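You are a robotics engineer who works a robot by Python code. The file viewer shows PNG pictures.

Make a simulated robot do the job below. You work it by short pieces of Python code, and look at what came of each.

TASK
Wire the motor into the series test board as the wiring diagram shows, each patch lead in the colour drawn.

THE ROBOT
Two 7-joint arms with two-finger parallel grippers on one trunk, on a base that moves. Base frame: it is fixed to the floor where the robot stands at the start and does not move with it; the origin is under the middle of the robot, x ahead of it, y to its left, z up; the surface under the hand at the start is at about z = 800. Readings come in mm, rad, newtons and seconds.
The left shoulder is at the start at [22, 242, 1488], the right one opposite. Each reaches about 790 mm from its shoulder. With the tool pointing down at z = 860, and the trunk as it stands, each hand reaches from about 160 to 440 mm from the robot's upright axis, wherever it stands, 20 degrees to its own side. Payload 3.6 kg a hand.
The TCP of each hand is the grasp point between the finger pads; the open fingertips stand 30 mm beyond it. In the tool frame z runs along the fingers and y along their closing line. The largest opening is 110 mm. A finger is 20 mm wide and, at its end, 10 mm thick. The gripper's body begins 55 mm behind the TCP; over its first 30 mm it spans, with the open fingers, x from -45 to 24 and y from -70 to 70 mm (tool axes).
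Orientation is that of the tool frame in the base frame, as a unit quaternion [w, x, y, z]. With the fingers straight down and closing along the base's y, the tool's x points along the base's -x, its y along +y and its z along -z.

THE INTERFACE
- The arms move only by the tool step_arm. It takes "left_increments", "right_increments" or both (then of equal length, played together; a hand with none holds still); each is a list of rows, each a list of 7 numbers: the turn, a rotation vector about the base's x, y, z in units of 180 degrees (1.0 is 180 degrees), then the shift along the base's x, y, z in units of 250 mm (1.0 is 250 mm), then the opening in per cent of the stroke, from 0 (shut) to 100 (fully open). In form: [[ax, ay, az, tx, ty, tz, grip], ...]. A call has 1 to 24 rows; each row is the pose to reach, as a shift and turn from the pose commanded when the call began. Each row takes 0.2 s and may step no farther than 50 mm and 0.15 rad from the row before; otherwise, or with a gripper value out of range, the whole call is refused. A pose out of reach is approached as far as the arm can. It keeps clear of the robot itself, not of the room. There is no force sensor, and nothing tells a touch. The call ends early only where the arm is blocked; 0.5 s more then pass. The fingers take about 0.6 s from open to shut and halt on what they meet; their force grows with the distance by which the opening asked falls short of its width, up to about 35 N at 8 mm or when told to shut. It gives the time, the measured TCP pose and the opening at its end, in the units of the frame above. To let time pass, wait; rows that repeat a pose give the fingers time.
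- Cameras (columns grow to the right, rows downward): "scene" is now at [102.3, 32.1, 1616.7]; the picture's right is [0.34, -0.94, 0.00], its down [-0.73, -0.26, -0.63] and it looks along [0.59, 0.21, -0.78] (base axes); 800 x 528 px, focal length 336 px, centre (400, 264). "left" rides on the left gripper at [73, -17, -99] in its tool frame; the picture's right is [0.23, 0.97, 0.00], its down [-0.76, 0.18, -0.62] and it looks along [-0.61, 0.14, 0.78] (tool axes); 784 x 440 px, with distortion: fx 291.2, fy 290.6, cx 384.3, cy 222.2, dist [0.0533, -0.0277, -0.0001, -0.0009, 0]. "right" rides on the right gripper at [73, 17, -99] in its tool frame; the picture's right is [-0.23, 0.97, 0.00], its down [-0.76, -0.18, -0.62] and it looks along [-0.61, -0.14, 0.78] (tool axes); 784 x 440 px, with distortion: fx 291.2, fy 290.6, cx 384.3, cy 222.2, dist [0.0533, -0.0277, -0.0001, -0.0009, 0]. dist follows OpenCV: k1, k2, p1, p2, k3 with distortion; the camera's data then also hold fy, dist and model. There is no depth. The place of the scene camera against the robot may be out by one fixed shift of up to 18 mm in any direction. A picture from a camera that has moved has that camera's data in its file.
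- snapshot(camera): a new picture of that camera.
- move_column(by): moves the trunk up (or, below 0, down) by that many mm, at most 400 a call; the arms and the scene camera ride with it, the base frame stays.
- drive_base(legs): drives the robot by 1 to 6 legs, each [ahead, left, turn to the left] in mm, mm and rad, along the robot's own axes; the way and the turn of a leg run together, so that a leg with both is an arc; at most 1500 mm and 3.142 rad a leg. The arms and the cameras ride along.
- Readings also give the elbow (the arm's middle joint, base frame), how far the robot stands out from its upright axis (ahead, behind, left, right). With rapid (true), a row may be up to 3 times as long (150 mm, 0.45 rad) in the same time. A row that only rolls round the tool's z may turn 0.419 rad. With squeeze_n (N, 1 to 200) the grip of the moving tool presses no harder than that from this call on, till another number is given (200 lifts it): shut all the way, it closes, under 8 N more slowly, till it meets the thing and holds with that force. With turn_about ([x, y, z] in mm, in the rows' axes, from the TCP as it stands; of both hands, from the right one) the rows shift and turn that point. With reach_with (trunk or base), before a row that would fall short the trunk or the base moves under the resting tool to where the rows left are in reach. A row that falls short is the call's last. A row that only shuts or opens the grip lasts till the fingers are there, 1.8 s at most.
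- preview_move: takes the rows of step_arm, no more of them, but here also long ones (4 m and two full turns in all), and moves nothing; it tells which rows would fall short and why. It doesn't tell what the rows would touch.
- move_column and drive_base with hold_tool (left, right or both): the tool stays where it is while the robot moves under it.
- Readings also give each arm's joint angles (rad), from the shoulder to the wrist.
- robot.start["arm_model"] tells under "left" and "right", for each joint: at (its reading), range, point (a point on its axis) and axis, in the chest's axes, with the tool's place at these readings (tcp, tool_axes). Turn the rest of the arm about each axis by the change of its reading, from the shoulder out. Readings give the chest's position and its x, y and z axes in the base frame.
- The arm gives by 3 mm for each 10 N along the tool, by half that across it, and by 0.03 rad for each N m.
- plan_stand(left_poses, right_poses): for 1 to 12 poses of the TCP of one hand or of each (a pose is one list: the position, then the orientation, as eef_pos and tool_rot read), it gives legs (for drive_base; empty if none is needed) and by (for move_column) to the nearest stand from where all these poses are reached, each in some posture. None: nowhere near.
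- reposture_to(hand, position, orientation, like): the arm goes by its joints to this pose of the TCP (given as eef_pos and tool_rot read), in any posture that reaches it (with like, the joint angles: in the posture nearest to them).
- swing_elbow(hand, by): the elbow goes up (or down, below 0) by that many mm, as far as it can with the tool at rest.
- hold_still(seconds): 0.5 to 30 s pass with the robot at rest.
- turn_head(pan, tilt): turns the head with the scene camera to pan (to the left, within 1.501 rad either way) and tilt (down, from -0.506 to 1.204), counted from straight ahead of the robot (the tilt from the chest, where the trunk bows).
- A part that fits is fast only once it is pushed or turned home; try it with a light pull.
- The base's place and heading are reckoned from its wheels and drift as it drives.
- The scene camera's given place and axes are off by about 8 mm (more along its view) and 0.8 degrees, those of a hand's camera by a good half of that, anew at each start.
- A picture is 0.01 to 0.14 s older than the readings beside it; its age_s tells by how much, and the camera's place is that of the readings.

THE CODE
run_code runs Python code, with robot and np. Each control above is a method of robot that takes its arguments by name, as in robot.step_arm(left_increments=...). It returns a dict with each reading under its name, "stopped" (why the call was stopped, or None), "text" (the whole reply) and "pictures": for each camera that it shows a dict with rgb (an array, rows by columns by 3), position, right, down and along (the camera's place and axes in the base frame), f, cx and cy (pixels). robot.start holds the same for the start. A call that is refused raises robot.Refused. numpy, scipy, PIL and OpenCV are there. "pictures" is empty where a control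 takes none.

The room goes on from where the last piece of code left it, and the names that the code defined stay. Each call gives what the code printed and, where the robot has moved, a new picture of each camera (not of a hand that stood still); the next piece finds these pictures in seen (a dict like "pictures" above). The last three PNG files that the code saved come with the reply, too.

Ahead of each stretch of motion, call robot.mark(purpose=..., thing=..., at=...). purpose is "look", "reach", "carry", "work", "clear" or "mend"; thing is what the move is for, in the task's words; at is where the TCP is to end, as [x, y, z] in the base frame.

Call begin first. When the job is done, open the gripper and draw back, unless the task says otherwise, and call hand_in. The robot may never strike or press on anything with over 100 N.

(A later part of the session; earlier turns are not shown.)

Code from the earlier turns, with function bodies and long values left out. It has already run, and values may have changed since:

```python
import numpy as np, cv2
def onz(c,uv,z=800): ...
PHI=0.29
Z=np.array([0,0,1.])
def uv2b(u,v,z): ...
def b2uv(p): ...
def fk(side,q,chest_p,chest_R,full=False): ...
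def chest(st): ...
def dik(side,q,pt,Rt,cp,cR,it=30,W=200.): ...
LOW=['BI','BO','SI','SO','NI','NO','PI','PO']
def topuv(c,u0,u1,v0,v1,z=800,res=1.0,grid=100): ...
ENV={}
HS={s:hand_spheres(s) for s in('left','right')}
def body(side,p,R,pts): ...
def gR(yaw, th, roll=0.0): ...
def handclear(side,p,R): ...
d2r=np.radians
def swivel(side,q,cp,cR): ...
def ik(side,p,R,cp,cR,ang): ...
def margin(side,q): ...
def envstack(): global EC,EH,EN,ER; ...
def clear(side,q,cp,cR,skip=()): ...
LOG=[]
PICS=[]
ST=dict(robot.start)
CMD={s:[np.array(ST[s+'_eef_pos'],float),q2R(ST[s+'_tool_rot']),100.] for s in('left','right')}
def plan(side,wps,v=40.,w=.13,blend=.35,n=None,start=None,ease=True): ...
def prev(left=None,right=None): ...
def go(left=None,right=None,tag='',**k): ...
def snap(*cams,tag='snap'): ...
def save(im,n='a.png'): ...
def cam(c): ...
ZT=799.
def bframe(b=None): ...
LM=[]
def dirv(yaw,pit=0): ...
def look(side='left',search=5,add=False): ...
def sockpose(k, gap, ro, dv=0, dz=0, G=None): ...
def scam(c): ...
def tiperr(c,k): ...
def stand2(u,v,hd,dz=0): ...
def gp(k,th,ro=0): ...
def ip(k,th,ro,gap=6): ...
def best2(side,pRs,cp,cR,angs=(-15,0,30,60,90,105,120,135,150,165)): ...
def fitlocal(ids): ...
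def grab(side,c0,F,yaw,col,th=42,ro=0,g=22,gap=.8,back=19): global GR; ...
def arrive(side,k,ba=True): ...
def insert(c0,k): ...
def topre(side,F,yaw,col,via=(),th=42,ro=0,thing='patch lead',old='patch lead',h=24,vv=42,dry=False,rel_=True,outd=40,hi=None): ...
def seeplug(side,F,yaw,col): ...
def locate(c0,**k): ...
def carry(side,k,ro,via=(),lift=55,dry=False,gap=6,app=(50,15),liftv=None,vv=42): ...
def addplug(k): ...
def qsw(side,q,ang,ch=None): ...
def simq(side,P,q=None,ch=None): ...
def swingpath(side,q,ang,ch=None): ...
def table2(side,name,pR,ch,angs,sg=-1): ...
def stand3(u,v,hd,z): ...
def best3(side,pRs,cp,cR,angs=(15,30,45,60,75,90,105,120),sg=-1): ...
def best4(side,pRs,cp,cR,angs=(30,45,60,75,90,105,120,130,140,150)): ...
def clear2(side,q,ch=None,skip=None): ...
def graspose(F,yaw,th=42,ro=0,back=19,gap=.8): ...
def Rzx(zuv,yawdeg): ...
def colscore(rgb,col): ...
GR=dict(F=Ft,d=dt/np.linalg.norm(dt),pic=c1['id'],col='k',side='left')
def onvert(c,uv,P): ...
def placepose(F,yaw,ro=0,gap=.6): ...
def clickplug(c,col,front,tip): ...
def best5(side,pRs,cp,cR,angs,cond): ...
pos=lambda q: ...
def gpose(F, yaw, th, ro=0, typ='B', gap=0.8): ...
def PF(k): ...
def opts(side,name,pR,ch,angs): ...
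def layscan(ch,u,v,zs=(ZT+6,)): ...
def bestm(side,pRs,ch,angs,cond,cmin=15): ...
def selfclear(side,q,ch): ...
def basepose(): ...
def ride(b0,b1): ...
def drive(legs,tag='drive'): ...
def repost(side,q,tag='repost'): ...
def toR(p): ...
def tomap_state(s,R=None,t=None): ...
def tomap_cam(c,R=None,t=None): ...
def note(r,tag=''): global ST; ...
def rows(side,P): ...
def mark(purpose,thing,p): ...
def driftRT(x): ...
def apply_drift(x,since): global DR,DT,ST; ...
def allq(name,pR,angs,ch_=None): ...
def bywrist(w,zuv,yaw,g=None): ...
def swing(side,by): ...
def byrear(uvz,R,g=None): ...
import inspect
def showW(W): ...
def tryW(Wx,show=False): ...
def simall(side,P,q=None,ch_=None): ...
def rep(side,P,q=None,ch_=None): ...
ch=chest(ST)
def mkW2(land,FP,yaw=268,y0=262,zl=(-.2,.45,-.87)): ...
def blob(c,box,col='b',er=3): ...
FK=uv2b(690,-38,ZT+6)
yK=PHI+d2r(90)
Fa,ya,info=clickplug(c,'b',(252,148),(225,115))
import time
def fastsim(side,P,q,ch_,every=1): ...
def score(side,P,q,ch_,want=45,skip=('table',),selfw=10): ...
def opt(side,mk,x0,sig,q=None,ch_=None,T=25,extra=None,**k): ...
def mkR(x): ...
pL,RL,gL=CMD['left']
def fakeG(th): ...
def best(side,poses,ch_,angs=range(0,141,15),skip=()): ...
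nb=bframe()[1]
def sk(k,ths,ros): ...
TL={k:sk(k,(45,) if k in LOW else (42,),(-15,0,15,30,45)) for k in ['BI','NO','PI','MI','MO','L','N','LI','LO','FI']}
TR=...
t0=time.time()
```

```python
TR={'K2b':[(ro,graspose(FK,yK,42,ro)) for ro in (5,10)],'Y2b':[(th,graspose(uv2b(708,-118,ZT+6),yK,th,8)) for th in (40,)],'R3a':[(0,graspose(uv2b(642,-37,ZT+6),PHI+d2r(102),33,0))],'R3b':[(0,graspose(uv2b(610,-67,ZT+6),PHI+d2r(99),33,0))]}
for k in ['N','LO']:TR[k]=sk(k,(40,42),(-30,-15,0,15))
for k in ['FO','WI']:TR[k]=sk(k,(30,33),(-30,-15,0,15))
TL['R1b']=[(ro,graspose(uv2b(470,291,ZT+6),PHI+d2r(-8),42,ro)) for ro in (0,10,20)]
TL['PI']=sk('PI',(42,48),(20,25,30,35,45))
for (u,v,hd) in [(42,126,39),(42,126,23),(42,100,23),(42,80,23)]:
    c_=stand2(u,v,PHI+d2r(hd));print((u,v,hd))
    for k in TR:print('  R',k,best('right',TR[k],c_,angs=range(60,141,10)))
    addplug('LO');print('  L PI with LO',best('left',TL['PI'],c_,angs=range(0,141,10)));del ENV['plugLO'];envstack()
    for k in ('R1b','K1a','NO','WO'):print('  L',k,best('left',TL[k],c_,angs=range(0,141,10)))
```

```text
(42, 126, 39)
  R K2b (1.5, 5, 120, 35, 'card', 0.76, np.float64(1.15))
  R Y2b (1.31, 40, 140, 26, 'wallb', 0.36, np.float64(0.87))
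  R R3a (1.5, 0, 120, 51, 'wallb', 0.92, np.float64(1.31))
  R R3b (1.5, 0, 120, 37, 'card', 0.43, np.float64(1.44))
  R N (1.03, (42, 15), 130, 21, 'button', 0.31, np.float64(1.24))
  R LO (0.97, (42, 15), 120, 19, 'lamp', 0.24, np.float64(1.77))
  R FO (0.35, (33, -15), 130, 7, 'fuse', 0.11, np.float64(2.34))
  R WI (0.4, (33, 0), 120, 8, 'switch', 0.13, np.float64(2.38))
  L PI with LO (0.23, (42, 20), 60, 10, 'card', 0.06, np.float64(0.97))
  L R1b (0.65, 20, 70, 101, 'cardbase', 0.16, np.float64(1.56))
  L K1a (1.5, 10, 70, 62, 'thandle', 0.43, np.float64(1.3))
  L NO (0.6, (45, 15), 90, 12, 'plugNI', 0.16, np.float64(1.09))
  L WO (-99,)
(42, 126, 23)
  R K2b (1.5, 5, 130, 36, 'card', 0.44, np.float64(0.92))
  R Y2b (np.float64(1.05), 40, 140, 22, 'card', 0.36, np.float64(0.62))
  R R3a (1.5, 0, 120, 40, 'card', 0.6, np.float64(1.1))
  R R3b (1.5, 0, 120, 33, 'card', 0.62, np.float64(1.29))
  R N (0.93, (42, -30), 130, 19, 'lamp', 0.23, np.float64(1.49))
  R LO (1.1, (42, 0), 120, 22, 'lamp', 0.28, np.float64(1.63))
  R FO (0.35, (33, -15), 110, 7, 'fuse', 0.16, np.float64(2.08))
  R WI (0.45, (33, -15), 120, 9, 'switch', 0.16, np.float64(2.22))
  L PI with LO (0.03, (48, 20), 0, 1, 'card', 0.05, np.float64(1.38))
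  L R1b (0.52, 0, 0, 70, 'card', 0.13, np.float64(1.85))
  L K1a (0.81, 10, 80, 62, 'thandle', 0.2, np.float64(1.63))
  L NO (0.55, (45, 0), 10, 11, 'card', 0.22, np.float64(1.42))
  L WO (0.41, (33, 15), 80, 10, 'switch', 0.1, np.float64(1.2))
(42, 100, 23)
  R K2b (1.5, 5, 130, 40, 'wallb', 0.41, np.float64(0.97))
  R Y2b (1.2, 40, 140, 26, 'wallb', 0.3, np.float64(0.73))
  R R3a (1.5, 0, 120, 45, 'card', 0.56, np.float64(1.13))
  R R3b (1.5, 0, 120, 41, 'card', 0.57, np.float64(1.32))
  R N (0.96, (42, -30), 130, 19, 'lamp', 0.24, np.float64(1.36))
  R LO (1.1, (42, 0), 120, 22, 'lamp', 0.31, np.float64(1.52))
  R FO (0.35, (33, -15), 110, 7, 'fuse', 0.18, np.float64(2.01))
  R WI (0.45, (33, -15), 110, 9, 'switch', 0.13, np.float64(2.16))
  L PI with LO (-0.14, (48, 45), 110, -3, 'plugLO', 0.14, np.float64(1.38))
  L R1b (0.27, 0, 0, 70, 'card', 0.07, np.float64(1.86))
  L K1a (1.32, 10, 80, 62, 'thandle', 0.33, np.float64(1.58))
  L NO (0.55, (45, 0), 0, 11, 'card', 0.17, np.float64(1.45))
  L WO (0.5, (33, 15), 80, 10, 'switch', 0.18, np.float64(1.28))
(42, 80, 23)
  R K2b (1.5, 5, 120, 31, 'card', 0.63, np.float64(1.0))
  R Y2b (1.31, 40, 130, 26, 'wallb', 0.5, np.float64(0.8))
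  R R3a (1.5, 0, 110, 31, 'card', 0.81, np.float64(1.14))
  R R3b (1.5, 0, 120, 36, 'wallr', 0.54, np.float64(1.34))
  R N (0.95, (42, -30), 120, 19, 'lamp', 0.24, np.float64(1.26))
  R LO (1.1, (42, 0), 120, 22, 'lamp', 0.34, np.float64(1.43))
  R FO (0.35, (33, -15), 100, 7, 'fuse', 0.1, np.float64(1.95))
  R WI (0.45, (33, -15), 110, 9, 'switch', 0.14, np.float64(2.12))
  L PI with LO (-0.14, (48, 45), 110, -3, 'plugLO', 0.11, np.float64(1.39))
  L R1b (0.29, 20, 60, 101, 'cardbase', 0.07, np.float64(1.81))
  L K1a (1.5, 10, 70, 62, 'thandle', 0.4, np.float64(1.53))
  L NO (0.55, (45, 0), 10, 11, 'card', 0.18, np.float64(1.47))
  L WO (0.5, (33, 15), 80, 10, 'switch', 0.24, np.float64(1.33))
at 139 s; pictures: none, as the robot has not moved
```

```python
def opts(side,k,ths,ros,angs,ch_=None,minm=.12,minc=8):
    ch_=ch_ or chest(ST)
    for th in ths:
        for ro in ros:
            o=[]
            for a in angs:
                for q in ik(side,*ip(k,th,ro,-20),*ch_,a):
                    c_=clear(side,q,*ch_,skip=['table']);m=margin(side,q)
                    if q[5]>0 and m>minm and c_[0]>minc:o.append('%d(m%.2f c%d %s q4 %.1f)'%(a,m,c_[0],c_[1],q[3]))
            if o:print(k,th,ro,' '.join(o))
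for k in ('BI','NO'):opts('left',k,(45,48),(-10,0,10,15,20,25,30),range(10,121,15))
opts('left','MI',(42,45),(0,10,15,20,25,30),range(10,121,15))
```

```text
BI 45 -10 85(m0.20 c10 meter q4 1.0) 100(m0.30 c10 meter q4 1.0) 115(m0.36 c10 meter q4 1.0)
BI 45 0 55(m0.25 c10 meter q4 0.9) 70(m0.40 c10 meter q4 0.9) 85(m0.50 c10 meter q4 0.9) 100(m0.48 c10 meter q4 0.9) 115(m0.43 c10 meter q4 0.9)
BI 45 10 25(m0.19 c12 meter q4 0.9) 40(m0.37 c12 meter q4 0.9) 55(m0.47 c12 meter q4 0.9) 70(m0.50 c12 meter q4 0.9) 85(m0.51 c12 meter q4 0.9) 100(m0.49 c12 meter q4 0.9) 115(m0.45 c12 meter q4 0.9)
BI 45 15 25(m0.31 c14 meter q4 0.8) 40(m0.41 c14 meter q4 0.8) 55(m0.46 c14 meter q4 0.8) 70(m0.50 c14 meter q4 0.8) 85(m0.50 c14 meter q4 0.8) 100(m0.49 c14 meter q4 0.8) 115(m0.45 c14 meter q4 0.8)
BI 45 20 10(m0.21 c16 meter q4 0.7) 25(m0.33 c16 meter q4 0.7) 40(m0.40 c16 meter q4 0.7) 55(m0.45 c16 meter q4 0.7) 70(m0.48 c16 meter q4 0.7) 85(m0.49 c17 meter q4 0.7) 100(m0.48 c17 meter q4 0.7) 115(m0.44 c17 meter q4 0.7)
BI 45 25 10(m0.26 c21 meter q4 0.6) 25(m0.33 c21 meter q4 0.6) 40(m0.39 c21 meter q4 0.6) 55(m0.43 c21 meter q4 0.6) 70(m0.46 c21 meter q4 0.6) 85(m0.47 c21 meter q4 0.6) 100(m0.46 c21 meter q4 0.6) 115(m0.42 c21 meter q4 0.6)
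BI 45 30 10(m0.25 c23 thandle q4 0.5) 25(m0.31 c23 thandle q4 0.5) 40(m0.36 c23 thandle q4 0.5) 55(m0.40 c23 thandle q4 0.5) 70(m0.42 c23 thandle q4 0.5) 85(m0.43 c23 thandle q4 0.5) 100(m0.42 c23 thandle q4 0.5) 115(m0.39 c23 thandle q4 0.5)
BI 48 -10 100(m0.17 c14 plugBO q4 1.0) 115(m0.19 c14 plugBO q4 1.0)
BI 48 0 55(m0.23 c19 meter q4 1.0) 70(m0.35 c19 meter q4 1.0) 85(m0.45 c19 meter q4 1.0) 100(m0.50 c19 meter q4 1.0) 115(m0.43 c19 meter q4 1.0)
BI 48 10 25(m0.21 c20 meter q4 0.9) 40(m0.38 c20 meter q4 0.9) 55(m0.49 c20 meter q4 0.9) 70(m0.53 c21 meter q4 0.9) 85(m0.54 c21 meter q4 0.9) 100(m0.52 c21 meter q4 0.9) 115(m0.44 c21 meter q4 0.9)
BI 48 15 10(m0.14 c22 meter q4 0.9) 25(m0.33 c22 meter q4 0.9) 40(m0.43 c22 meter q4 0.9) 55(m0.49 c22 meter q4 0.9) 70(m0.52 c22 meter q4 0.9) 85(m0.53 c22 meter q4 0.9) 100(m0.51 c22 meter q4 0.9) 115(m0.45 c22 meter q4 0.9)
BI 48 20 10(m0.25 c25 meter q4 0.8) 25(m0.35 c25 meter q4 0.8) 40(m0.43 c25 meter q4 0.8) 55(m0.48 c25 meter q4 0.8) 70(m0.51 c25 meter q4 0.8) 85(m0.52 c25 meter q4 0.8) 100(m0.51 c25 meter q4 0.8) 115(m0.46 c25 meter q4 0.8)
BI 48 25 10(m0.27 c28 meter q4 0.7) 25(m0.35 c28 meter q4 0.7) 40(m0.41 c29 meter q4 0.7) 55(m0.47 c29 meter q4 0.7) 70(m0.50 c29 meter q4 0.7) 85(m0.50 c29 meter q4 0.7) 100(m0.49 c29 meter q4 0.7) 115(m0.46 c29 meter q4 0.7)
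BI 48 30 10(m0.27 c20 thandle q4 0.6) 25(m0.34 c20 thandle q4 0.6) 40(m0.40 c20 thandle q4 0.6) 55(m0.44 c20 thandle q4 0.6) 70(m0.47 c20 thandle q4 0.6) 85(m0.48 c20 thandle q4 0.6) 100(m0.47 c20 thandle q4 0.6) 115(m0.44 c20 thandle q4 0.6)
NO 45 15 85(m0.16 c12 plugNI q4 1.1)
NO 45 20 70(m0.16 c9 plugNI q4 1.1) 85(m0.18 c9 plugNI q4 1.1) 100(m0.14 c9 plugNI q4 1.1)
MI 42 0 55(m0.32 c14 meter q4 1.0) 70(m0.53 c14 meter q4 1.0) 85(m0.61 c14 meter q4 1.0) 100(m0.60 c14 meter q4 1.0) 115(m0.52 c14 meter q4 1.0)
MI 42 10 40(m0.32 c13 meter q4 0.9) 55(m0.55 c13 meter q4 0.9) 70(m0.59 c13 meter q4 0.9) 85(m0.61 c13 meter q4 0.9) 100(m0.60 c13 meter q4 0.9) 115(m0.52 c13 meter q4 0.9)
MI 42 15 25(m0.19 c13 meter q4 0.9) 40(m0.43 c13 meter q4 0.9) 55(m0.54 c13 meter q4 0.9) 70(m0.59 c13 meter q4 0.9) 85(m0.61 c13 meter q4 0.9) 100(m0.60 c13 meter q4 0.9) 115(m0.52 c13 meter q4 0.9)
MI 42 20 25(m0.29 c13 meter q4 0.8) 40(m0.47 c13 meter q4 0.8) 55(m0.53 c13 meter q4 0.8) 70(m0.58 c13 meter q4 0.8) 85(m0.59 c13 meter q4 0.8) 100(m0.59 c13 meter q4 0.8) 115(m0.52 c13 meter q4 0.8)
MI 42 25 10(m0.13 c13 meter q4 0.7) 25(m0.39 c13 meter q4 0.7) 40(m0.46 c13 meter q4 0.7) 55(m0.52 c13 meter q4 0.7) 70(m0.56 c13 meter q4 0.7) 85(m0.57 c13 meter q4 0.7) 100(m0.57 c13 meter q4 0.7) 115(m0.53 c13 meter q4 0.7)
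MI 42 30 10(m0.22 c13 meter q4 0.6) 25(m0.38 c13 meter q4 0.6) 40(m0.45 c13 meter q4 0.6) 55(m0.50 c13 meter q4 0.6) 70(m0.53 c13 meter q4 0.6) 85(m0.54 c13 meter q4 0.6) 100(m0.54 c13 meter q4 0.6) 115(m0.51 c13 meter q4 0.6)
MI 45 0 55(m0.31 c16 meter q4 1.1) 70(m0.51 c16 meter q4 1.1) 85(m0.65 c17 meter q4 1.1) 100(m0.63 c17 meter q4 1.1) 115(m0.51 c17 meter q4 1.1)
MI 45 10 40(m0.33 c15 meter q4 1.0) 55(m0.55 c16 meter q4 1.0) 70(m0.63 c16 meter q4 1.0) 85(m0.65 c16 meter q4 1.0) 100(m0.64 c16 meter q4 1.0) 115(m0.52 c16 meter q4 1.0)
MI 45 15 25(m0.21 c15 meter q4 1.0) 40(m0.44 c15 meter q4 1.0) 55(m0.58 c15 meter q4 1.0) 70(m0.62 c15 meter q4 1.0) 85(m0.64 c15 meter q4 1.0) 100(m0.63 c15 meter q4 1.0) 115(m0.52 c15 meter q4 1.0)
MI 45 20 25(m0.30 c15 meter q4 0.9) 40(m0.50 c15 meter q4 0.9) 55(m0.57 c15 meter q4 0.9) 70(m0.62 c15 meter q4 0.9) 85(m0.63 c15 meter q4 0.9) 100(m0.63 c15 meter q4 0.9) 115(m0.52 c15 meter q4 0.9)
MI 45 25 10(m0.15 c15 meter q4 0.8) 25(m0.40 c15 meter q4 0.8) 40(m0.50 c15 meter q4 0.8) 55(m0.56 c15 meter q4 0.8) 70(m0.60 c15 meter q4 0.8) 85(m0.62 c15 meter q4 0.8) 100(m0.61 c15 meter q4 0.8) 115(m0.52 c15 meter q4 0.8)
MI 45 30 10(m0.24 c15 meter q4 0.7) 25(m0.41 c15 meter q4 0.7) 40(m0.49 c15 meter q4 0.7) 55(m0.54 c15 meter q4 0.7) 70(m0.58 c15 meter q4 0.7) 85(m0.60 c15 meter q4 0.7) 100(m0.59 c15 meter q4 0.7) 115(m0.52 c15 meter q4 0.7)
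at 139 s; pictures: none, as the robot has not moved
```

```python
def cyc(side,start,q,F,yaw,th,rog,k,ro,first=False,via1=(),via2=(),ch_=None):
    pg_,Rg_=graspose(F,yaw,th,rog);p,R,g=start
    P1=plan(side,([] if first else [(p-R[:,2]*40,R,22)])+list(via1)+[(pg_+Z*70,Rg_,24),(pg_,Rg_,24)],v=42,w=.14,start=start);print('  pick',end=' ');Q=rep(side,P1,q,ch_)
    G=dict(F=Rg_.T@(F-pg_),d=Rg_.T@dirv(yaw));G['d'][1]=0;p1,R1=sockpose(k,6,ro,G=G)
    P2=plan(side,[(pg_+Z*55,Rg_)]+list(via2)+[(p1-nb*50+Z*15,R1),(p1+nb*26,R1)],v=42,w=.14,start=P1[-1]);print('  '+k,end=' ');Q=rep(side,P2,Q[-1],ch_);return P2[-1],Q[-1]
qL=np.array(ST['left_joint angles']);print(swivel('left',qL,*ch))
Fb=uv2b(224.5,389,ZT+6);yb=PHI+d2r(-92);FK1=uv2b(495,521,ZT+6);yK1=PHI+d2r(3)
for a in (70,85,100):
    q0=qsw('left',qL,a);print(a,q0,'dz',fk('left',q0,*ch,True)[2][3][2]-fk('left',qL,*ch,True)[2][3][2])
    st,q=cyc('left',CMD['left'],q0,Fa,ya,45,0,'BI',12,True)
    st,q=cyc('left',st,q,Fb,yb,45,0,'NO',17)
    st,q=cyc('left',st,q,FK1,yK1,44,10,'MI',10)
```

```text
58.9005117285612
70 [-0.91  0.8   1.22  2.04 -1.69  1.63 -1.26] dz 41.38405785491932
  pick 15 rows; env (166.8, 'jig', 'wrist') 14 self 143 8 margin 0.26 err 0.0 q [ 0.71  0.52 -1.07  1.59 -2.08  1.65 -1.97] sw 58
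  BI 16 rows; env (12.7, 'meter', 'hand') 15 self 106 12 margin 0.09 err 0.0 q [ 0.9  -0.09 -0.56  0.84 -2.69  1.   -0.54] sw 20
  pick 16 rows; env (25.7, 'meter', 'hand') 0 self 120 1 margin 0.13 err 0.0 q [ 0.68  0.63 -1.05  1.65 -2.06  1.7  -2.08] sw 63
  NO 16 rows; env (11.0, 'plugNI', 'hand') 15 self 34 9 margin 0.02 err 21.6 q [ 1.21 -0.23 -1.77  1.06 -2.7   0.68  1.03] sw 80
  pick 11 rows; env (24.5, 'plugNI', 'hand') 0 self 131 0 margin 0.08 err 0.0 q [ 1.31  0.38 -1.89  1.3  -2.42  0.37  0.8 ] sw 100
  MI 8 rows; env (14.6, 'meter', 'hand') 7 self 192 0 margin 0.44 err 0.0 q [ 1.61  0.22 -1.84  0.99 -1.49  0.61 -0.1 ] sw 103
85 [ 1.93  2.28 -1.85  2.04 -1.43  1.36 -1.26] dz 101.71774812817125
  pick 15 rows; env (166.8, 'jig', 'wrist') 14 self 143 8 margin 0.08 err 0.0 q [ 1.48  0.48 -2.2   1.59 -0.91  0.83 -2.04] sw 116
  BI 16 rows; env (12.7, 'meter', 'hand') 15 self 176 15 margin 0.13 err 0.0 q [ 1.56 -0.03 -2.41  0.84 -0.18  0.17 -0.74] sw 133
  pick 16 rows; env (25.7, 'meter', 'hand') 0 self 169 13 margin 0.14 err 0.0 q [ 1.5   0.58 -2.25  1.65 -0.94  0.87 -2.14] sw 119
  NO 16 rows; env (6.0, 'plugNI', 'hand') 15 self 129 13 margin 0.02 err 32.0 q [ 1.59 -0.38 -2.41  1.07  0.65 -0.36 -0.97] sw 130
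  pick 11 rows; env (24.5, 'plugNI', 'hand') 0 self 131 0 margin 0.04 err 0.0 q [ 1.55  0.24 -2.34  1.3   0.16 -0.2  -1.11] sw 126
  MI 8 rows; env (10.9, 'meter', 'hand') 7 self 175 6 margin 0.02 err 20.8 q [ 1.89  0.02 -2.55  0.99 -0.02  0.33 -0.79] sw 146
100 [ 1.6   2.23 -1.74  2.04 -1.16  1.13 -1.34] dz 163.46191878846435
  pick 15 rows; env (166.8, 'jig', 'wrist') 14 self 143 8 margin 0.30 err 0.0 q [ 1.34  0.55 -1.98  1.59 -1.2   0.96 -1.93] sw 104
  BI 16 rows; env (12.7, 'meter', 'hand') 15 self 177 15 margin 0.05 err 0.0 q [ 1.5   0.02 -2.21  0.84 -0.89  0.22 -0.25] sw 121
  pick 16 rows; env (25.7, 'meter', 'hand') 0 self 169 13 margin 0.25 err 0.0 q [ 1.34  0.66 -2.    1.65 -1.24  1.02 -2.03] sw 106
  NO 16 rows; env (8.2, 'plugNI', 'hand') 15 self 120 12 margin 0.02 err 37.3 q [ 1.6  -0.38 -2.42  1.07  0.64 -0.36 -0.94] sw 131
  pick 11 rows; env (24.5, 'plugNI', 'hand') 0 self 130 0 margin 0.03 err 0.0 q [ 1.55  0.24 -2.34  1.3   0.13 -0.2  -1.07] sw 126
  MI 8 rows; env (11.1, 'meter', 'hand') 7 self 175 6 margin 0.02 err 18.7 q [ 1.89  0.02 -2.55  0.99 -0.03  0.33 -0.79] sw 146
at 139 s; pictures: none, as the robot has not moved
```

```python
pgL,RgL=graspose(Fa,ya,45,0)
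PL=plan('left',[(pgL+Z*70+uv2b(-25,25,0),RgL,24),(pgL+Z*24,RgL,24)],v=[42,25],w=.14);QL=rep('left',PL)
for a in (65,75,85):
  for ro in (17,21):
    q0=qsw('left',QL[-1],a);print(a,q0,'dz',fk('left',q0,*ch,True)[2][3][2]-fk('left',QL[-1],*ch,True)[2][3][2])
    st,q=cyc('left',PL[-1],q0,Fa,ya,45,0,'BI',12,True)
    st,q=cyc('left',st,q,Fb,yb,45,0,'NO',ro)
    st,q=cyc('left',st,q,FK1,yK1,44,10,'MI',10)
```

```text
16 rows; env (186.4, 'jig', 'hand') 15 self 148 15 margin 0.33 err 0.0 q [ 0.65  0.49 -0.92  1.66 -2.22  1.81 -1.99] sw 51
65 [ 0.82  0.58 -1.18  1.66 -1.96  1.56 -1.88] dz 34.88223035782312
  pick 4 rows; env (166.8, 'jig', 'wrist') 3 self 167 3 margin 0.78 err 0.0 q [ 0.8   0.56 -1.19  1.59 -1.96  1.54 -1.93] sw 65
  BI 16 rows; env (12.7, 'meter', 'hand') 15 self 125 13 margin 0.21 err 0.0 q [ 0.94 -0.03 -0.74  0.84 -2.54  0.93 -0.44] sw 32
  pick 16 rows; env (25.7, 'meter', 'hand') 0 self 134 0 margin 0.27 err 0.0 q [ 0.77  0.67 -1.18  1.65 -1.94  1.59 -2.04] sw 69
  NO 16 rows; env (11.0, 'plugNI', 'hand') 15 self 45 10 margin 0.02 err 21.5 q [ 1.21 -0.23 -1.77  1.06 -2.7   0.68  1.03] sw 81
  pick 11 rows; env (24.5, 'plugNI', 'hand') 0 self 131 0 margin 0.08 err 0.0 q [ 1.31  0.38 -1.89  1.3  -2.42  0.37  0.8 ] sw 100
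  MI 8 rows; env (14.6, 'meter', 'hand') 7 self 192 0 margin 0.44 err 0.0 q [ 1.61  0.22 -1.84  0.99 -1.49  0.61 -0.1 ] sw 103
65 [ 0.82  0.58 -1.18  1.66 -1.96  1.56 -1.88] dz 34.88223035782312
  pick 4 rows; env (166.8, 'jig', 'wrist') 3 self 167 3 margin 0.78 err 0.0 q [ 0.8   0.56 -1.19  1.59 -1.96  1.54 -1.93] sw 65
  BI 16 rows; env (12.7, 'meter', 'hand') 15 self 125 13 margin 0.21 err 0.0 q [ 0.94 -0.03 -0.74  0.84 -2.54  0.93 -0.44] sw 32
  pick 16 rows; env (25.7, 'meter', 'hand') 0 self 134 0 margin 0.27 err 0.0 q [ 0.77  0.67 -1.18  1.65 -1.94  1.59 -2.04] sw 69
  NO 16 rows; env (8.6, 'plugNI', 'hand') 15 self 41 10 margin 0.02 err 18.0 q [ 1.08 -0.2  -1.57  1.06 -2.7   0.7   0.82] sw 66
  pick 10 rows; env (23.8, 'plugNI', 'hand') 0 self 121 0 margin 0.08 err 0.0 q [ 1.17  0.4  -1.65  1.3  -2.39  0.5   0.51] sw 87
  MI 8 rows; env (14.6, 'meter', 'hand') 7 self 186 0 margin 0.46 err 0.0 q [ 1.49  0.24 -1.57  0.99 -1.78  0.76 -0.11] sw 88
75 [ 0.96  0.61 -1.38  1.66 -1.77  1.4  -1.84] dz 62.50379653414029
  pick 4 rows; env (166.8, 'jig', 'wrist') 3 self 179 3 margin 0.78 err 0.0 q [ 0.93  0.59 -1.4   1.59 -1.77  1.37 -1.89] sw 75
  BI 16 rows; env (12.7, 'meter', 'hand') 15 self 148 14 margin 0.39 err 0.0 q [ 1.03  0.04 -1.02  0.84 -2.32  0.8  -0.29] sw 49
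  pick 16 rows; env (25.7, 'meter', 'hand') 0 self 152 0 margin 0.48 err 0.0 q [ 0.91  0.7  -1.39  1.65 -1.77  1.43 -2.  ] sw 79
  NO 16 rows; env (11.0, 'plugNI', 'hand') 15 self 78 10 margin 0.02 err 21.0 q [ 1.21 -0.23 -1.77  1.06 -2.7   0.68  1.03] sw 81
  pick 11 rows; env (24.5, 'plugNI', 'hand') 0 self 131 0 margin 0.08 err 0.0 q [ 1.31  0.38 -1.89  1.3  -2.42  0.37  0.81] sw 100
  MI 8 rows; env (14.6, 'meter', 'hand') 7 self 192 0 margin 0.44 err 0.0 q [ 1.62  0.22 -1.84  0.99 -1.48  0.61 -0.1 ] sw 103
75 [ 0.96  0.61 -1.38  1.66 -1.77  1.4  -1.84] dz 62.50379653414029
  pick 4 rows; env (166.8, 'jig', 'wrist') 3 self 179 3 margin 0.78 err 0.0 q [ 0.93  0.59 -1.4   1.59 -1.77  1.37 -1.89] sw 75
  BI 16 rows; env (12.7, 'meter', 'hand') 15 self 148 14 margin 0.39 err 0.0 q [ 1.03  0.04 -1.02  0.84 -2.32  0.8  -0.29] sw 49
  pick 16 rows; env (25.7, 'meter', 'hand') 0 self 152 0 margin 0.48 err 0.0 q [ 0.91  0.7  -1.39  1.65 -1.77  1.43 -2.  ] sw 79
  NO 16 rows; env (8.6, 'plugNI', 'hand') 15 self 65 11 margin 0.02 err 16.9 q [ 1.09 -0.2  -1.57  1.06 -2.7   0.7   0.83] sw 67
  pick 10 rows; env (23.8, 'plugNI', 'hand') 0 self 122 0 margin 0.09 err 0.0 q [ 1.17  0.4  -1.66  1.3  -2.39  0.49  0.52] sw 87
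  MI 8 rows; env (14.6, 'meter', 'hand') 7 self 187 0 margin 0.46 err 0.0 q [ 1.5   0.24 -1.58  0.99 -1.77  0.75 -0.11] sw 88
85 [ 1.12  0.62 -1.6   1.66 -1.59  1.24 -1.82] dz 91.45109421325833
  pick 4 rows; env (166.8, 'jig', 'wrist') 3 self 181 1 margin 0.78 err 0.0 q [ 1.08  0.6  -1.61  1.59 -1.58  1.22 -1.87] sw 85
  BI 16 rows; env (12.7, 'meter', 'hand') 15 self 162 15 margin 0.50 err 0.0 q [ 1.15  0.09 -1.32  0.84 -2.06  0.66 -0.15] sw 68
  pick 16 rows; env (25.7, 'meter', 'hand') 0 self 168 0 margin 0.59 err 0.0 q [ 1.06  0.71 -1.6   1.65 -1.59  1.28 -1.98] sw 88
  NO 16 rows; env (11.0, 'plugNI', 'hand') 15 self 95 11 margin 0.02 err 19.7 q [ 1.22 -0.23 -1.78  1.06 -2.69  0.67  1.04] sw 82
  pick 11 rows; env (24.5, 'plugNI', 'hand') 0 self 132 0 margin 0.08 err 0.0 q [ 1.32  0.37 -1.91  1.3  -2.43  0.36  0.83] sw 101
  MI 8 rows; env (14.6, 'meter', 'hand') 7 self 193 0 margin 0.44 err 0.0 q [ 1.62  0.22 -1.86  0.99 -1.46  0.6  -0.1 ] sw 104
85 [ 1.12  0.62 -1.6   1.66 -1.59  1.24 -1.82] dz 91.45109421325833
  pick 4 rows; env (166.8, 'jig', 'wrist') 3 self 181 1 margin 0.78 err 0.0 q [ 1.08  0.6  -1.61  1.59 -1.58  1.22 -1.87] sw 85
  BI 16 rows; env (12.7, 'meter', 'hand') 15 self 162 15 margin 0.50 err 0.0 q [ 1.15  0.09 -1.32  0.84 -2.06  0.66 -0.15] sw 68
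  pick 16 rows; env (25.7, 'meter', 'hand') 0 self 168 0 margin 0.59 err 0.0 q [ 1.06  0.71 -1.6   1.65 -1.59  1.28 -1.98] sw 88
  NO 16 rows; env (8.6, 'plugNI', 'hand') 15 self 93 11 margin 0.02 err 14.4 q [ 1.1  -0.2  -1.59  1.06 -2.69  0.69  0.84] sw 68
  pick 10 rows; env (23.8, 'plugNI', 'hand') 0 self 123 0 margin 0.09 err 0.0 q [ 1.19  0.4  -1.68  1.3  -2.39  0.48  0.54] sw 88
  MI 8 rows; env (14.6, 'meter', 'hand') 7 self 187 0 margin 0.46 err 0.0 q [ 1.51  0.24 -1.61  0.99 -1.75  0.74 -0.11] sw 89
at 139 s; pictures: none, as the robot has not moved
```

```python
def opts(side,k,ths,ros,angs,ch_=None,minm=.1,minc=7):
    ch_=ch_ or chest(ST)
    for th in ths:
        for ro in ros:
            o=[]
            for a in angs:
                for q in ik(side,*ip(k,th,ro,-20),*ch_,a):
                    if q[5]<0:continue
                    p_,R_=ip(k,th,ro,30);q2,e=dik(side,q,p_+Z*10,R_,*ch_)
                    c_=min(clear(side,q,*ch_,skip=['table']),clear(side,q2,*ch_,skip=['table']));m=min(margin(side,q),margin(side,q2))
                    if m>minm and c_[0]>minc:o.append('%d(m%.2f c%d %s)'%(a,m,c_[0],c_[1]))
            if o:print(' ',k,th,ro,' '.join(o))
for (u,v,hd) in [(42,126,22),(42,90,22),(42,60,22),(20,70,22),(42,60,17)]:
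    c_=stand2(u,v,PHI+d2r(hd));print((u,v,hd))
    opts('left','NO',(42,45),(0,10,15,20,25),range(10,121,15),c_)
    addplug('NO');opts('left','PI',(42,),(25,30,35,40,45,50),range(10,131,15),c_);del ENV['plugNO'];envstack()
```

```text
(42, 126, 22)
  PI 42 50 25(m0.14 c7 plugNO) 40(m0.14 c7 plugNO) 100(m0.14 c7 plugNO)
(42, 90, 22)
  PI 42 45 25(m0.10 c10 plugNO) 40(m0.13 c10 plugNO) 55(m0.11 c10 plugNO)
  PI 42 50 10(m0.17 c7 plugNO) 25(m0.24 c7 plugNO) 40(m0.27 c7 plugNO) 55(m0.24 c7 plugNO) 70(m0.16 c7 plugNO) 100(m0.18 c7 plugNO)
(42, 60, 22)
  PI 42 40 40(m0.10 c14 plugNO) 55(m0.11 c14 plugNO)
  PI 42 45 25(m0.18 c10 plugNO) 40(m0.23 c10 plugNO) 55(m0.23 c10 plugNO) 70(m0.17 c10 plugNO)
  PI 42 50 10(m0.23 c7 plugNO) 25(m0.32 c7 plugNO) 40(m0.38 c7 plugNO) 55(m0.38 c7 plugNO) 70(m0.33 c7 plugNO) 85(m0.12 c7 plugNO)
(20, 70, 22)
  PI 42 40 40(m0.13 c14 plugNO) 55(m0.14 c14 plugNO) 70(m0.12 c14 plugNO)
  PI 42 45 10(m0.11 c11 plugNO) 25(m0.20 c10 plugNO) 40(m0.26 c10 plugNO) 55(m0.27 c10 plugNO) 70(m0.23 c10 plugNO) 85(m0.13 c10 plugNO)
  PI 42 50 10(m0.24 c7 plugNO) 25(m0.34 c7 plugNO) 40(m0.41 c7 plugNO) 55(m0.42 c7 plugNO) 70(m0.39 c7 plugNO) 85(m0.31 c7 plugNO) 115(m0.18 c7 plugNO)
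(42, 60, 17)
  PI 42 45 25(m0.14 c10 plugNO) 40(m0.17 c10 plugNO) 55(m0.15 c10 plugNO)
  PI 42 50 10(m0.20 c7 plugNO) 25(m0.28 c7 plugNO) 40(m0.32 c7 plugNO) 55(m0.29 c7 plugNO) 70(m0.19 c7 plugNO) 100(m0.19 c7 plugNO)
at 139 s; pictures: none, as the robot has not moved
```

```python
print(HS['left'].round(0))
for (u,v,hd) in [(42,126,39),(42,90,22),(30,60,25),(42,30,30)]:
    c_=stand2(u,v,PHI+d2r(hd));print((u,v,hd))
    for ro in (15,20,25,30):
        o=[]
        for a in (0,20,40,60,80,100):
            for q in ik('left',*ip('NO',42,ro,-20),*c_,a):
                if q[5]<0:continue
                qq=ik('left',*ip('NO',42,ro,20),*c_,a);qq=[x for x in qq if x[5]>0]
                o.append('%d: q2 %.2f q5 %.2f%s'%(a,q[1],q[4],'/%.2f,%.2f'%(qq[0][1],qq[0][4]) if qq else '/-'))
        print('  ',ro,handclear('left',*ip('NO',42,ro,-20)),' | '.join(o))
```

```text
[[ -17.  -46.  -63.    9.]
 [ -17.  -46.  -85.    9.]
 [ -17.  -46. -105.    9.]
 [ -17.  -23.  -63.    9.]
 [ -17.  -23.  -85.    9.]
 [ -17.  -23. -105.    9.]
 [ -17.    0.  -63.    9.]
 [ -17.    0.  -85.    9.]
 [ -17.    0. -105.    9.]
 [ -17.   23.  -63.    9.]
 [ -17.   23.  -85.    9.]
 [ -17.   23. -105.    9.]
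 [ -17.   46.  -63.    9.]
 [ -17.   46.  -85.    9.]
 [ -17.   46. -105.    9.]
 [  17.  -46.  -63.    9.]
 [  17.  -46.  -85.    9.]
 [  17.  -46. -105.    9.]
 [  17.  -23.  -63.    9.]
 [  17.  -23.  -85.    9.]
 [  17.  -23. -105.    9.]
 [  17.    0.  -63.    9.]
 [  17.    0.  -85.    9.]
 [  17.    0. -105.    9.]
 [  17.   23.  -63.    9.]
 [  17.   23.  -85.    9.]
 [  17.   23. -105.    9.]
 [  17.   46.  -63.    9.]
 [  17.   46.  -85.    9.]
 [  17.   46. -105.    9.]
 [ -37.  -18.  -63.    9.]
 [ -37.  -18.  -80.    9.]
 [ -37.  -18. -100.    9.]
 [ -37.    0.  -63.    9.]
 [ -37.    0.  -80.    9.]
 [ -37.    0. -100.    9.]
 [ -37.   18.  -63.    9.]
 [ -37.   18.  -80.    9.]
 [ -37.   18. -100.    9.]
 [   0.    0. -120.   38.]
 [   0.    0. -135.   38.]
 [   0.    0. -150.   38.]
 [  82.  -19. -110.   27.]
 [  55.  -10. -120.   14.]
 [   0.  -16.  -48.   12.]
 [   0.  -16.  -30.   12.]
 [   0.  -16.  -12.   12.]
 [   0.   16.  -48.   12.]
 [   0.   16.  -30.   12.]
 [   0.   16.  -12.   12.]]
(42, 126, 39)
   15 [(13, 'plugNI'), (17, 'board')] 20: q2 -0.34 q5 3.14/-0.23,3.06 | 40: q2 -0.26 q5 -2.97/-0.14,-3.07 | 60: q2 -0.22 q5 -2.80/-0.10,-2.93 | 80: q2 -0.23 q5 -2.64/-0.11,-2.81 | 100: q2 -0.28 q5 -2.50/-0.18,-2.73
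   20 [(10, 'plugNI'), (17, 'board')] 20: q2 -0.32 q5 -3.03/-0.21,-3.12 | 40: q2 -0.23 q5 -2.86/-0.11,-2.97 | 60: q2 -0.19 q5 -2.69/-0.07,-2.84 | 80: q2 -0.20 q5 -2.54/-0.08,-2.74 | 100: q2 -0.25 q5 -2.43/-0.15,-2.70
   25 [(7, 'plugNI'), (17, 'board')] 20: q2 -0.30 q5 -2.92/-0.19,-3.00 | 40: q2 -0.21 q5 -2.74/-0.09,-2.86 | 60: q2 -0.17 q5 -2.57/-0.05,-2.74 | 80: q2 -0.18 q5 -2.43/-0.06,-2.67 | 100: q2 -0.23 q5 -2.35/-0.12,-2.68
   30 [(4, 'plugNI'), (17, 'board')] 20: q2 -0.28 q5 -2.79/-0.17,-2.89 | 40: q2 -0.20 q5 -2.60/-0.07,-2.74 | 60: q2 -0.15 q5 -2.43/-0.03,-2.63 | 80: q2 -0.16 q5 -2.29/-0.03,-2.58 | 100: q2 -0.21 q5 -2.23/-0.10,-2.66
(42, 90, 22)
   15 [(13, 'plugNI'), (17, 'board')] 0: q2 -0.18 q5 2.89/-0.13,2.86 | 20: q2 0.01 q5 3.04/0.08,2.98 | 40: q2 0.15 q5 -3.11/0.23,3.10 | 60: q2 0.24 q5 -2.99/0.33,-3.09 | 80: q2 0.27 q5 -2.89/0.35,-3.02 | 100: q2 0.21 q5 -2.85/0.28,-2.99
   20 [(10, 'plugNI'), (17, 'board')] 0: q2 -0.17 q5 3.00/-0.11,2.96 | 20: q2 0.02 q5 -3.14/0.09,3.09 | 40: q2 0.17 q5 -3.01/0.26,-3.09 | 60: q2 0.27 q5 -2.90/0.36,-3.01 | 80: q2 0.29 q5 -2.83/0.38,-2.97 | 100: q2 0.25 q5 -2.83/0.32,-2.99
   25 [(7, 'plugNI'), (17, 'board')] 0: q2 -0.15 q5 3.11/-0.10,3.07 | 20: q2 0.04 q5 -3.03/0.11,-3.08 | 40: q2 0.19 q5 -2.90/0.27,-2.98 | 60: q2 0.29 q5 -2.80/0.38,-2.92 | 80: q2 0.32 q5 -2.77/0.41,-2.91 | 100: q2 0.27 q5 -2.82/0.35,-3.00
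   30 [(4, 'plugNI'), (17, 'board')] 0: q2 -0.14 q5 -3.07/-0.09,-3.10 | 20: q2 0.05 q5 -2.91/0.12,-2.97 | 40: q2 0.21 q5 -2.78/0.29,-2.87 | 60: q2 0.31 q5 -2.70/0.40,-2.82 | 80: q2 0.34 q5 -2.69/0.43,-2.86 | 100: q2 0.30 q5 -2.82/0.38,-3.02
(30, 60, 25)
   15 [(13, 'plugNI'), (17, 'board')] 0: q2 -0.20 q5 2.97/-0.15,2.93 | 20: q2 -0.03 q5 3.13/0.05,3.07 | 40: q2 0.12 q5 -3.00/0.20,-3.08 | 60: q2 0.21 q5 -2.86/0.30,-2.97 | 80: q2 0.23 q5 -2.75/0.33,-2.89 | 100: q2 0.19 q5 -2.70/0.27,-2.87
   20 [(10, 'plugNI'), (17, 'board')] 0: q2 -0.19 q5 3.07/-0.14,3.03 | 20: q2 -0.01 q5 -3.04/0.06,-3.10 | 40: q2 0.13 q5 -2.89/0.22,-2.97 | 60: q2 0.23 q5 -2.76/0.33,-2.87 | 80: q2 0.25 q5 -2.67/0.35,-2.82 | 100: q2 0.21 q5 -2.65/0.30,-2.85
   25 [(7, 'plugNI'), (17, 'board')] 0: q2 -0.18 q5 -3.10/-0.13,3.14 | 20: q2 0.00 q5 -2.93/0.08,-2.99 | 40: q2 0.15 q5 -2.77/0.24,-2.86 | 60: q2 0.25 q5 -2.64/0.35,-2.77 | 80: q2 0.28 q5 -2.57/0.38,-2.74 | 100: q2 0.24 q5 -2.60/0.33,-2.83
   30 [(4, 'plugNI'), (17, 'board')] 0: q2 -0.17 q5 -3.00/-0.12,-3.04 | 20: q2 0.02 q5 -2.81/0.09,-2.87 | 40: q2 0.16 q5 -2.64/0.25,-2.74 | 60: q2 0.26 q5 -2.51/0.36,-2.65 | 80: q2 0.29 q5 -2.44/0.40,-2.65 | 100: q2 0.25 q5 -2.53/0.35,-2.82
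(42, 30, 30)
   15 [(13, 'plugNI'), (17, 'board')] 0: q2 -0.22 q5 3.03/-0.16,2.99 | 20: q2 -0.05 q5 -3.08/0.03,-3.13 | 40: q2 0.09 q5 -2.91/0.18,-2.99 | 60: q2 0.17 q5 -2.76/0.28,-2.87 | 80: q2 0.20 q5 -2.64/0.30,-2.79 | 100: q2 0.15 q5 -2.59/0.25,-2.78
   20 [(10, 'plugNI'), (17, 'board')] 0: q2 -0.21 q5 3.13/-0.15,3.09 | 20: q2 -0.04 q5 -2.97/0.04,-3.02 | 40: q2 0.10 q5 -2.79/0.20,-2.87 | 60: q2 0.19 q5 -2.64/0.30,-2.76 | 80: q2 0.22 q5 -2.53/0.33,-2.70 | 100: q2 0.18 q5 -2.50/0.28,-2.73
   25 [(7, 'plugNI'), (17, 'board')] 0: q2 -0.20 q5 -3.05/-0.14,-3.09 | 20: q2 -0.02 q5 -2.85/0.05,-2.91 | 40: q2 0.12 q5 -2.67/0.21,-2.75 | 60: q2 0.21 q5 -2.51/0.32,-2.64 | 80: q2 0.23 q5 -2.40/0.35,-2.59 | 100: q2 0.20 q5 -2.39/0.30,-2.68
   30 [(4, 'plugNI'), (17, 'board')] 0: q2 -0.19 q5 -2.94/-0.13,-2.99 | 20: q2 -0.01 q5 -2.73/0.06,-2.79 | 40: q2 0.13 q5 -2.54/0.22,-2.63 | 60: q2 0.22 q5 -2.36/0.33,-2.50 | 80: q2 0.25 q5 -2.23/0.36,-2.46 | 100: q2 0.21 q5 -2.21/0.32,-2.61
at 139 s; pictures: none, as the robot has not moved
```

```python
p,R,g=CMD['right'];pg,Rg=graspose(FK,yK,42,6)
def mkR(x):
    WR=[(p-R[:,2]*40,R,22),bywrist(x[0:3],(x[3],x[4],-.93),x[5],22),bywrist(x[6:9],(x[9],x[10],-.93),x[11],22),bywrist(x[12:15],(x[15],x[16],-.89),x[17],22),(pg+uv2b(-20,-25,120),Rg,22),(pg+Z*30,Rg,22)]
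    return plan('right',WR,v=[25,44,44,44,44,25],w=.14,start=[p,R,22])
xR=opt('right',mkR,[354,290,1180,-.1,.48,205, 570,120,1360,-.2,.8,140, 600,-100,1300,.3,1.0,108],[25,25,20,.12,.12,12]*3,T=35,want=42,extra=lambda Q:max(0,128-swivel('right',Q[-1][0],*ch))**2/10)
PR=mkR(xR);Q=rep('right',PR)
for i,q in list(enumerate(Q))[::2]:print(i,b2uv(PR[i][0]).round(),q,round(swivel('right',q,*ch)),clear('right',q,*ch,skip=['table']))
def armdist(QL,QR):
    o=[]
    for i in range(max(len(QL),len(QR))):
        a=fk('left',QL[min(i,len(QL)-1)],*ch,True);b=fk('right',QR[min(i,len(QR)-1)],*ch,True)
        A,ra,_=body('left',*a[:3]);B,rb,_=body('right',*b[:3]);o.append(round((np.linalg.norm(A[:,None]-B[None],axis=2)-ra[:,None]-rb[None]).min()))
    return o
dl=len(PR)-len(PL)-6;PLd=[tuple(CMD['left'])]*dl+PL;print(armdist([np.array(ST['left_joint angles'])]*dl+QL,Q))
prev(right=PR)
```

```text
opt 206 evals 53.3 -> 33.0 [285.93, 312.24, 1208.63, -0.31, 0.63, 214.49, 602.65, 82.45, 1272.6, -0.37, 0.93, 141.94, 626.63, -131.7, 1271.93, -0.13, 0.93, 114.14]
33 rows; env (41.5, 'wallb', 'hand') 32 self 40 3 margin 0.21 err 0.0 q [ 1.43  1.5  -2.18  1.25 -0.37  0.88 -2.38] sw 134
0 [224. 388. 847.] [ 1.62 -0.13 -2.25  1.9  -2.66  1.08 -1.84] 113 (54.0, 'card', 'fore')
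2 [225. 383. 894.] [ 1.69 -0.04 -2.15  2.03 -2.59  1.11 -1.79] 111 (67.6, 'card', 'fore')
4 [228. 392. 942.] [ 1.7   0.09 -1.99  2.08 -2.49  1.11 -1.69] 105 (74.3, 'card', 'fore')
6 [231. 402. 990.] [ 1.69  0.19 -1.84  2.12 -2.4   1.12 -1.56] 99 (84.8, 'card', 'fore')
8 [ 246.  402. 1033.] [ 1.67  0.31 -1.71  2.18 -2.34  1.13 -1.41] 93 (91.4, 'card', 'fore')
10 [ 286.  381. 1066.] [ 1.64  0.5  -1.59  2.26 -2.24  1.12 -1.32] 90 (88.9, 'board', 'upper')
12 [ 351.  340. 1088.] [ 1.62  0.79 -1.5   2.31 -2.02  1.08 -1.37] 87 (79.1, 'card', 'hand')
14 [ 423.  294. 1108.] [ 1.6   1.06 -1.42  2.27 -1.74  1.06 -1.51] 86 (59.6, 'card', 'hand')
16 [ 494.  248. 1127.] [ 1.59  1.26 -1.36  2.14 -1.49  1.13 -1.68] 85 (71.4, 'fuse', 'hand')
18 [ 550.  189. 1140.] [ 1.58  1.43 -1.33  2.02 -1.34  1.24 -1.77] 85 (62.9, 'board', 'hand')
20 [ 579.  110. 1142.] [ 1.57  1.65 -1.34  1.99 -1.26  1.32 -1.83] 86 (54.4, 'board', 'hand')
22 [ 602.   30. 1133.] [ 1.55  1.83 -1.37  1.91 -1.22  1.4  -1.89] 89 (48.7, 'board', 'hand')
24 [ 625.  -24. 1085.] [ 1.51  1.9  -1.5   1.81 -1.16  1.32 -1.94] 96 (44.5, 'wallr', 'upper')
26 [ 649.  -63. 1010.] [ 1.49  1.87 -1.71  1.67 -1.05  1.15 -1.98] 106 (47.9, 'wallr', 'upper')
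28 [668. -88. 943.] [ 1.49  1.77 -1.92  1.5  -0.85  1.   -2.04] 116 (61.4, 'wallr', 'upper')
30 [680. -79. 894.] [ 1.49  1.63 -2.1   1.36 -0.6   0.91 -2.22] 125 (50.6, 'wallb', 'hand')
32 [687. -70. 860.] [ 1.43  1.5  -2.18  1.25 -0.37  0.88 -2.38] 134 (43.1, 'wallb', 'hand')
[236, 224, 220, 219, 220, 222, 215, 203, 201, 209, 227, 256, 293, 333, 359, 359, 359, 359, 359, 359, 359, 359, 359, 359, 359, 359, 359, 359, 359, 359, 359, 359, 359]
preview: every row is in reach
at 139 s; pictures: scene
```

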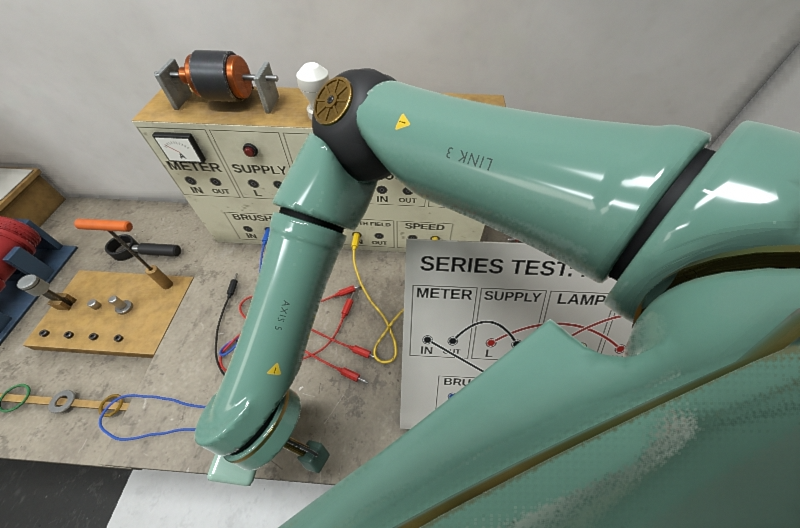

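```python
mark('clear','blue patch lead',PR[10][0]);go(right=[(p,R,22)],tag='open')
r=go(right=PR[:11],tag='Rclear')
if not r.get('stopped'):
    mark('reach','blue patch lead',pgL)
    PL=plan('left',[(pgL+Z*70+uv2b(-25,25,0),RgL,24),(pgL+Z*24,RgL,24)],v=[42,25],w=.14,n=22)
    r=go(left=PL,right=PR[11:],tag='pre')
    s=snap('scene');save(topuv(scam(s),150,620,150,700,z=806,res=.7),'top.png')
```

```text
right t 140.0 uv [225.9 393.8 835.6] err [1.5 0.8 1.7] [ 4.  1. -6.] w 24.9 q [ 1.58 -0.13 -2.26  1.86 -2.67  1.06 -1.84] sw 113 (46.1, 'card', 'fore') chest [  24.45  168.19 1232.7 ]
right t 142.7 uv [ 286.6  379.  1064.8] err [ 0.9 -1.8 -1. ] [2. 2. 2.] w 24.9 q [ 1.65  0.52 -1.61  2.27 -2.24  1.1  -1.31] sw 90 (90.5, 'board', 'upper') chest [  24.76  167.99 1232.7 ]
left t 148.1 uv [264.4 398.5 852.3] err [-1.5 -0.3 -0.6] [-2. -4. -1.] w 26.0 q [ 0.64  0.5  -0.93  1.66 -2.21  1.8  -1.99] sw 52 (64.1, 'table', 'hand') chest [  25.06  167.9  1234.  ]
right t 148.1 uv [688.7 -70.  859.3] err [ 1.3  0.  -0.8] [-1.  1.  1.] w 24.9 q [ 1.33  1.5  -2.08  1.24 -0.38  0.9  -2.38] sw 133 (40.3, 'wallb', 'hand') chest [  25.06  167.9  1234.  ]
at 148 s; pictures: scene, right, left, top.png
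```

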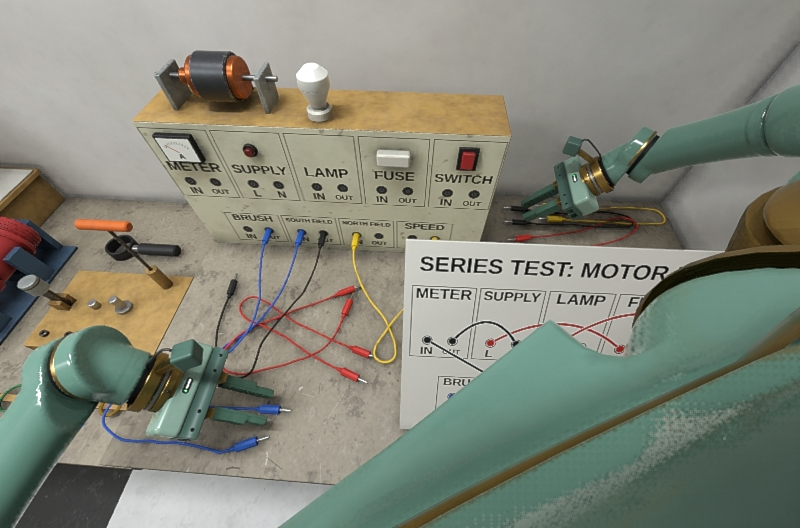

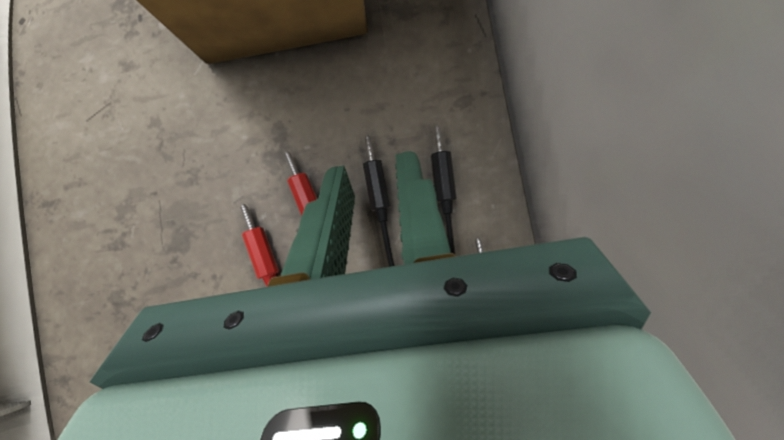

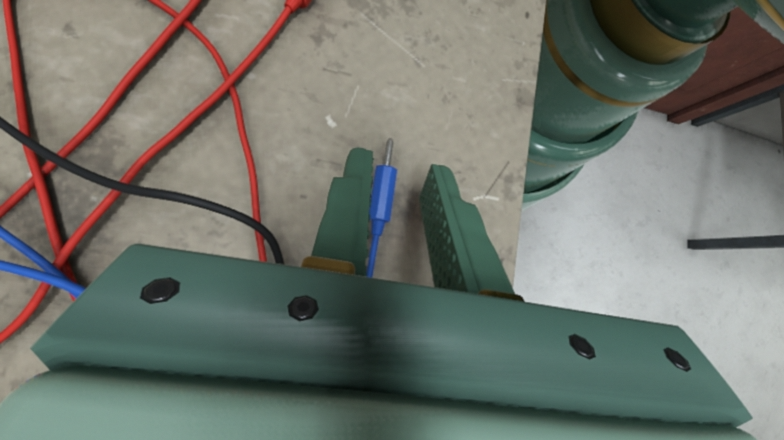

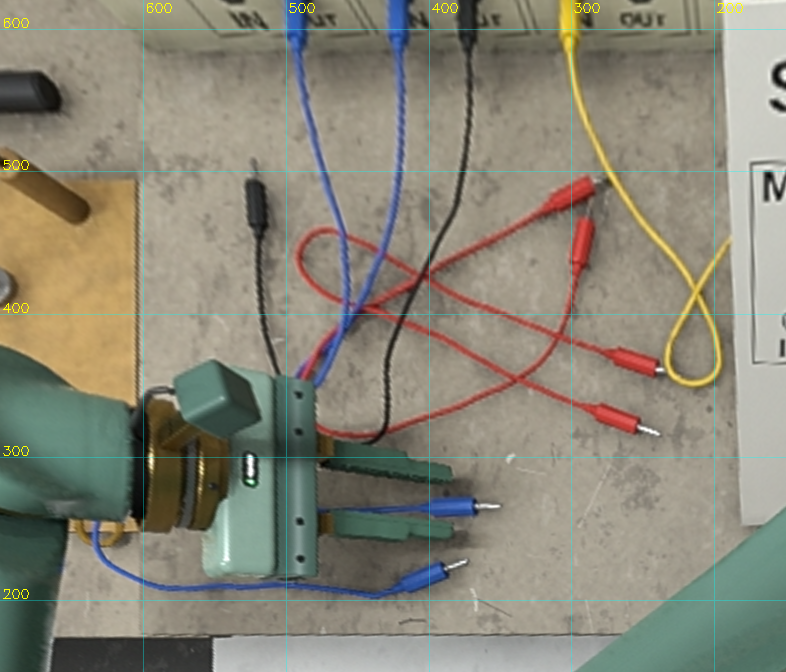

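```python
c0=look('left',search=14);print(len(c0['lm']),list(c0['sk']))
c=cam(c0)
res=[(j,b2uv(LM[j]['P'])[:2].round(),b2uv(LM[j]['P']-onz(c,uv,ZT))[:2].round(1)) for j,uv in c0['lm'].items()]
for x in res:print(x)
print([ (i,p_['cam'],p_['tag']) for i,p_ in enumerate(PICS) if p_['tag']=='drive'])
```

```text
4 []
(95, array([196., 258.]), array([ 0.5, -3.4]))
(104, array([313., 310.]), array([ 0.1, -2.6]))
(107, array([294., 318.]), array([ 0.1, -2.7]))
(112, array([194., 350.]), array([-0.1, -4. ]))
[]
at 148 s; pictures: none, as the robot has not moved
```

```python
SINCE=min(i for i,p_ in enumerate(PICS) if p_['st']['robot x, y, heading'][2]>.5);print(SINCE,len(PICS))
print('LM from new stand',sum(l['home']>=SINCE for l in LM),len(LM))
apply_drift([*uv2b(.15,-1.9,0)[:2],.006],SINCE)
qL=np.array(ST['left_joint angles']);ch=chest(ST);q0=qsw('left',qL,80);dz=fk('left',q0,*ch,True)[2][3][2]-fk('left',qL,*ch,True)[2][3][2];print(dz)
swing('left',dz)
c0,F,yaw=seeplug('left',Fa,ya,'b')
```

```text
58 87
LM from new stand 18 145
drift now [-3.74  3.55] 0.0141
75.58402572339037
left t 149.2 uv [264.5 395.5 852.2] err [-1.  -0.1 -0.7] [ 1. -3. -1.] w 26.0 q [ 1.    0.62 -1.44  1.67 -1.72  1.35 -1.83] sw 78 (65.6, 'table', 'hand') chest [  27.12  165.4  1234.2 ]
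pic 87 [] 3 shift [ 0.03  0.22 -0.06] [-0.02  0.15  0.27] rms 0.16
plug [267.77 363.46 805.85] yaw -88.1 (45, 72, 0.4)
free fit: dz -5.1 pitch -2.2
at 149 s; pictures: scene, a.png
```

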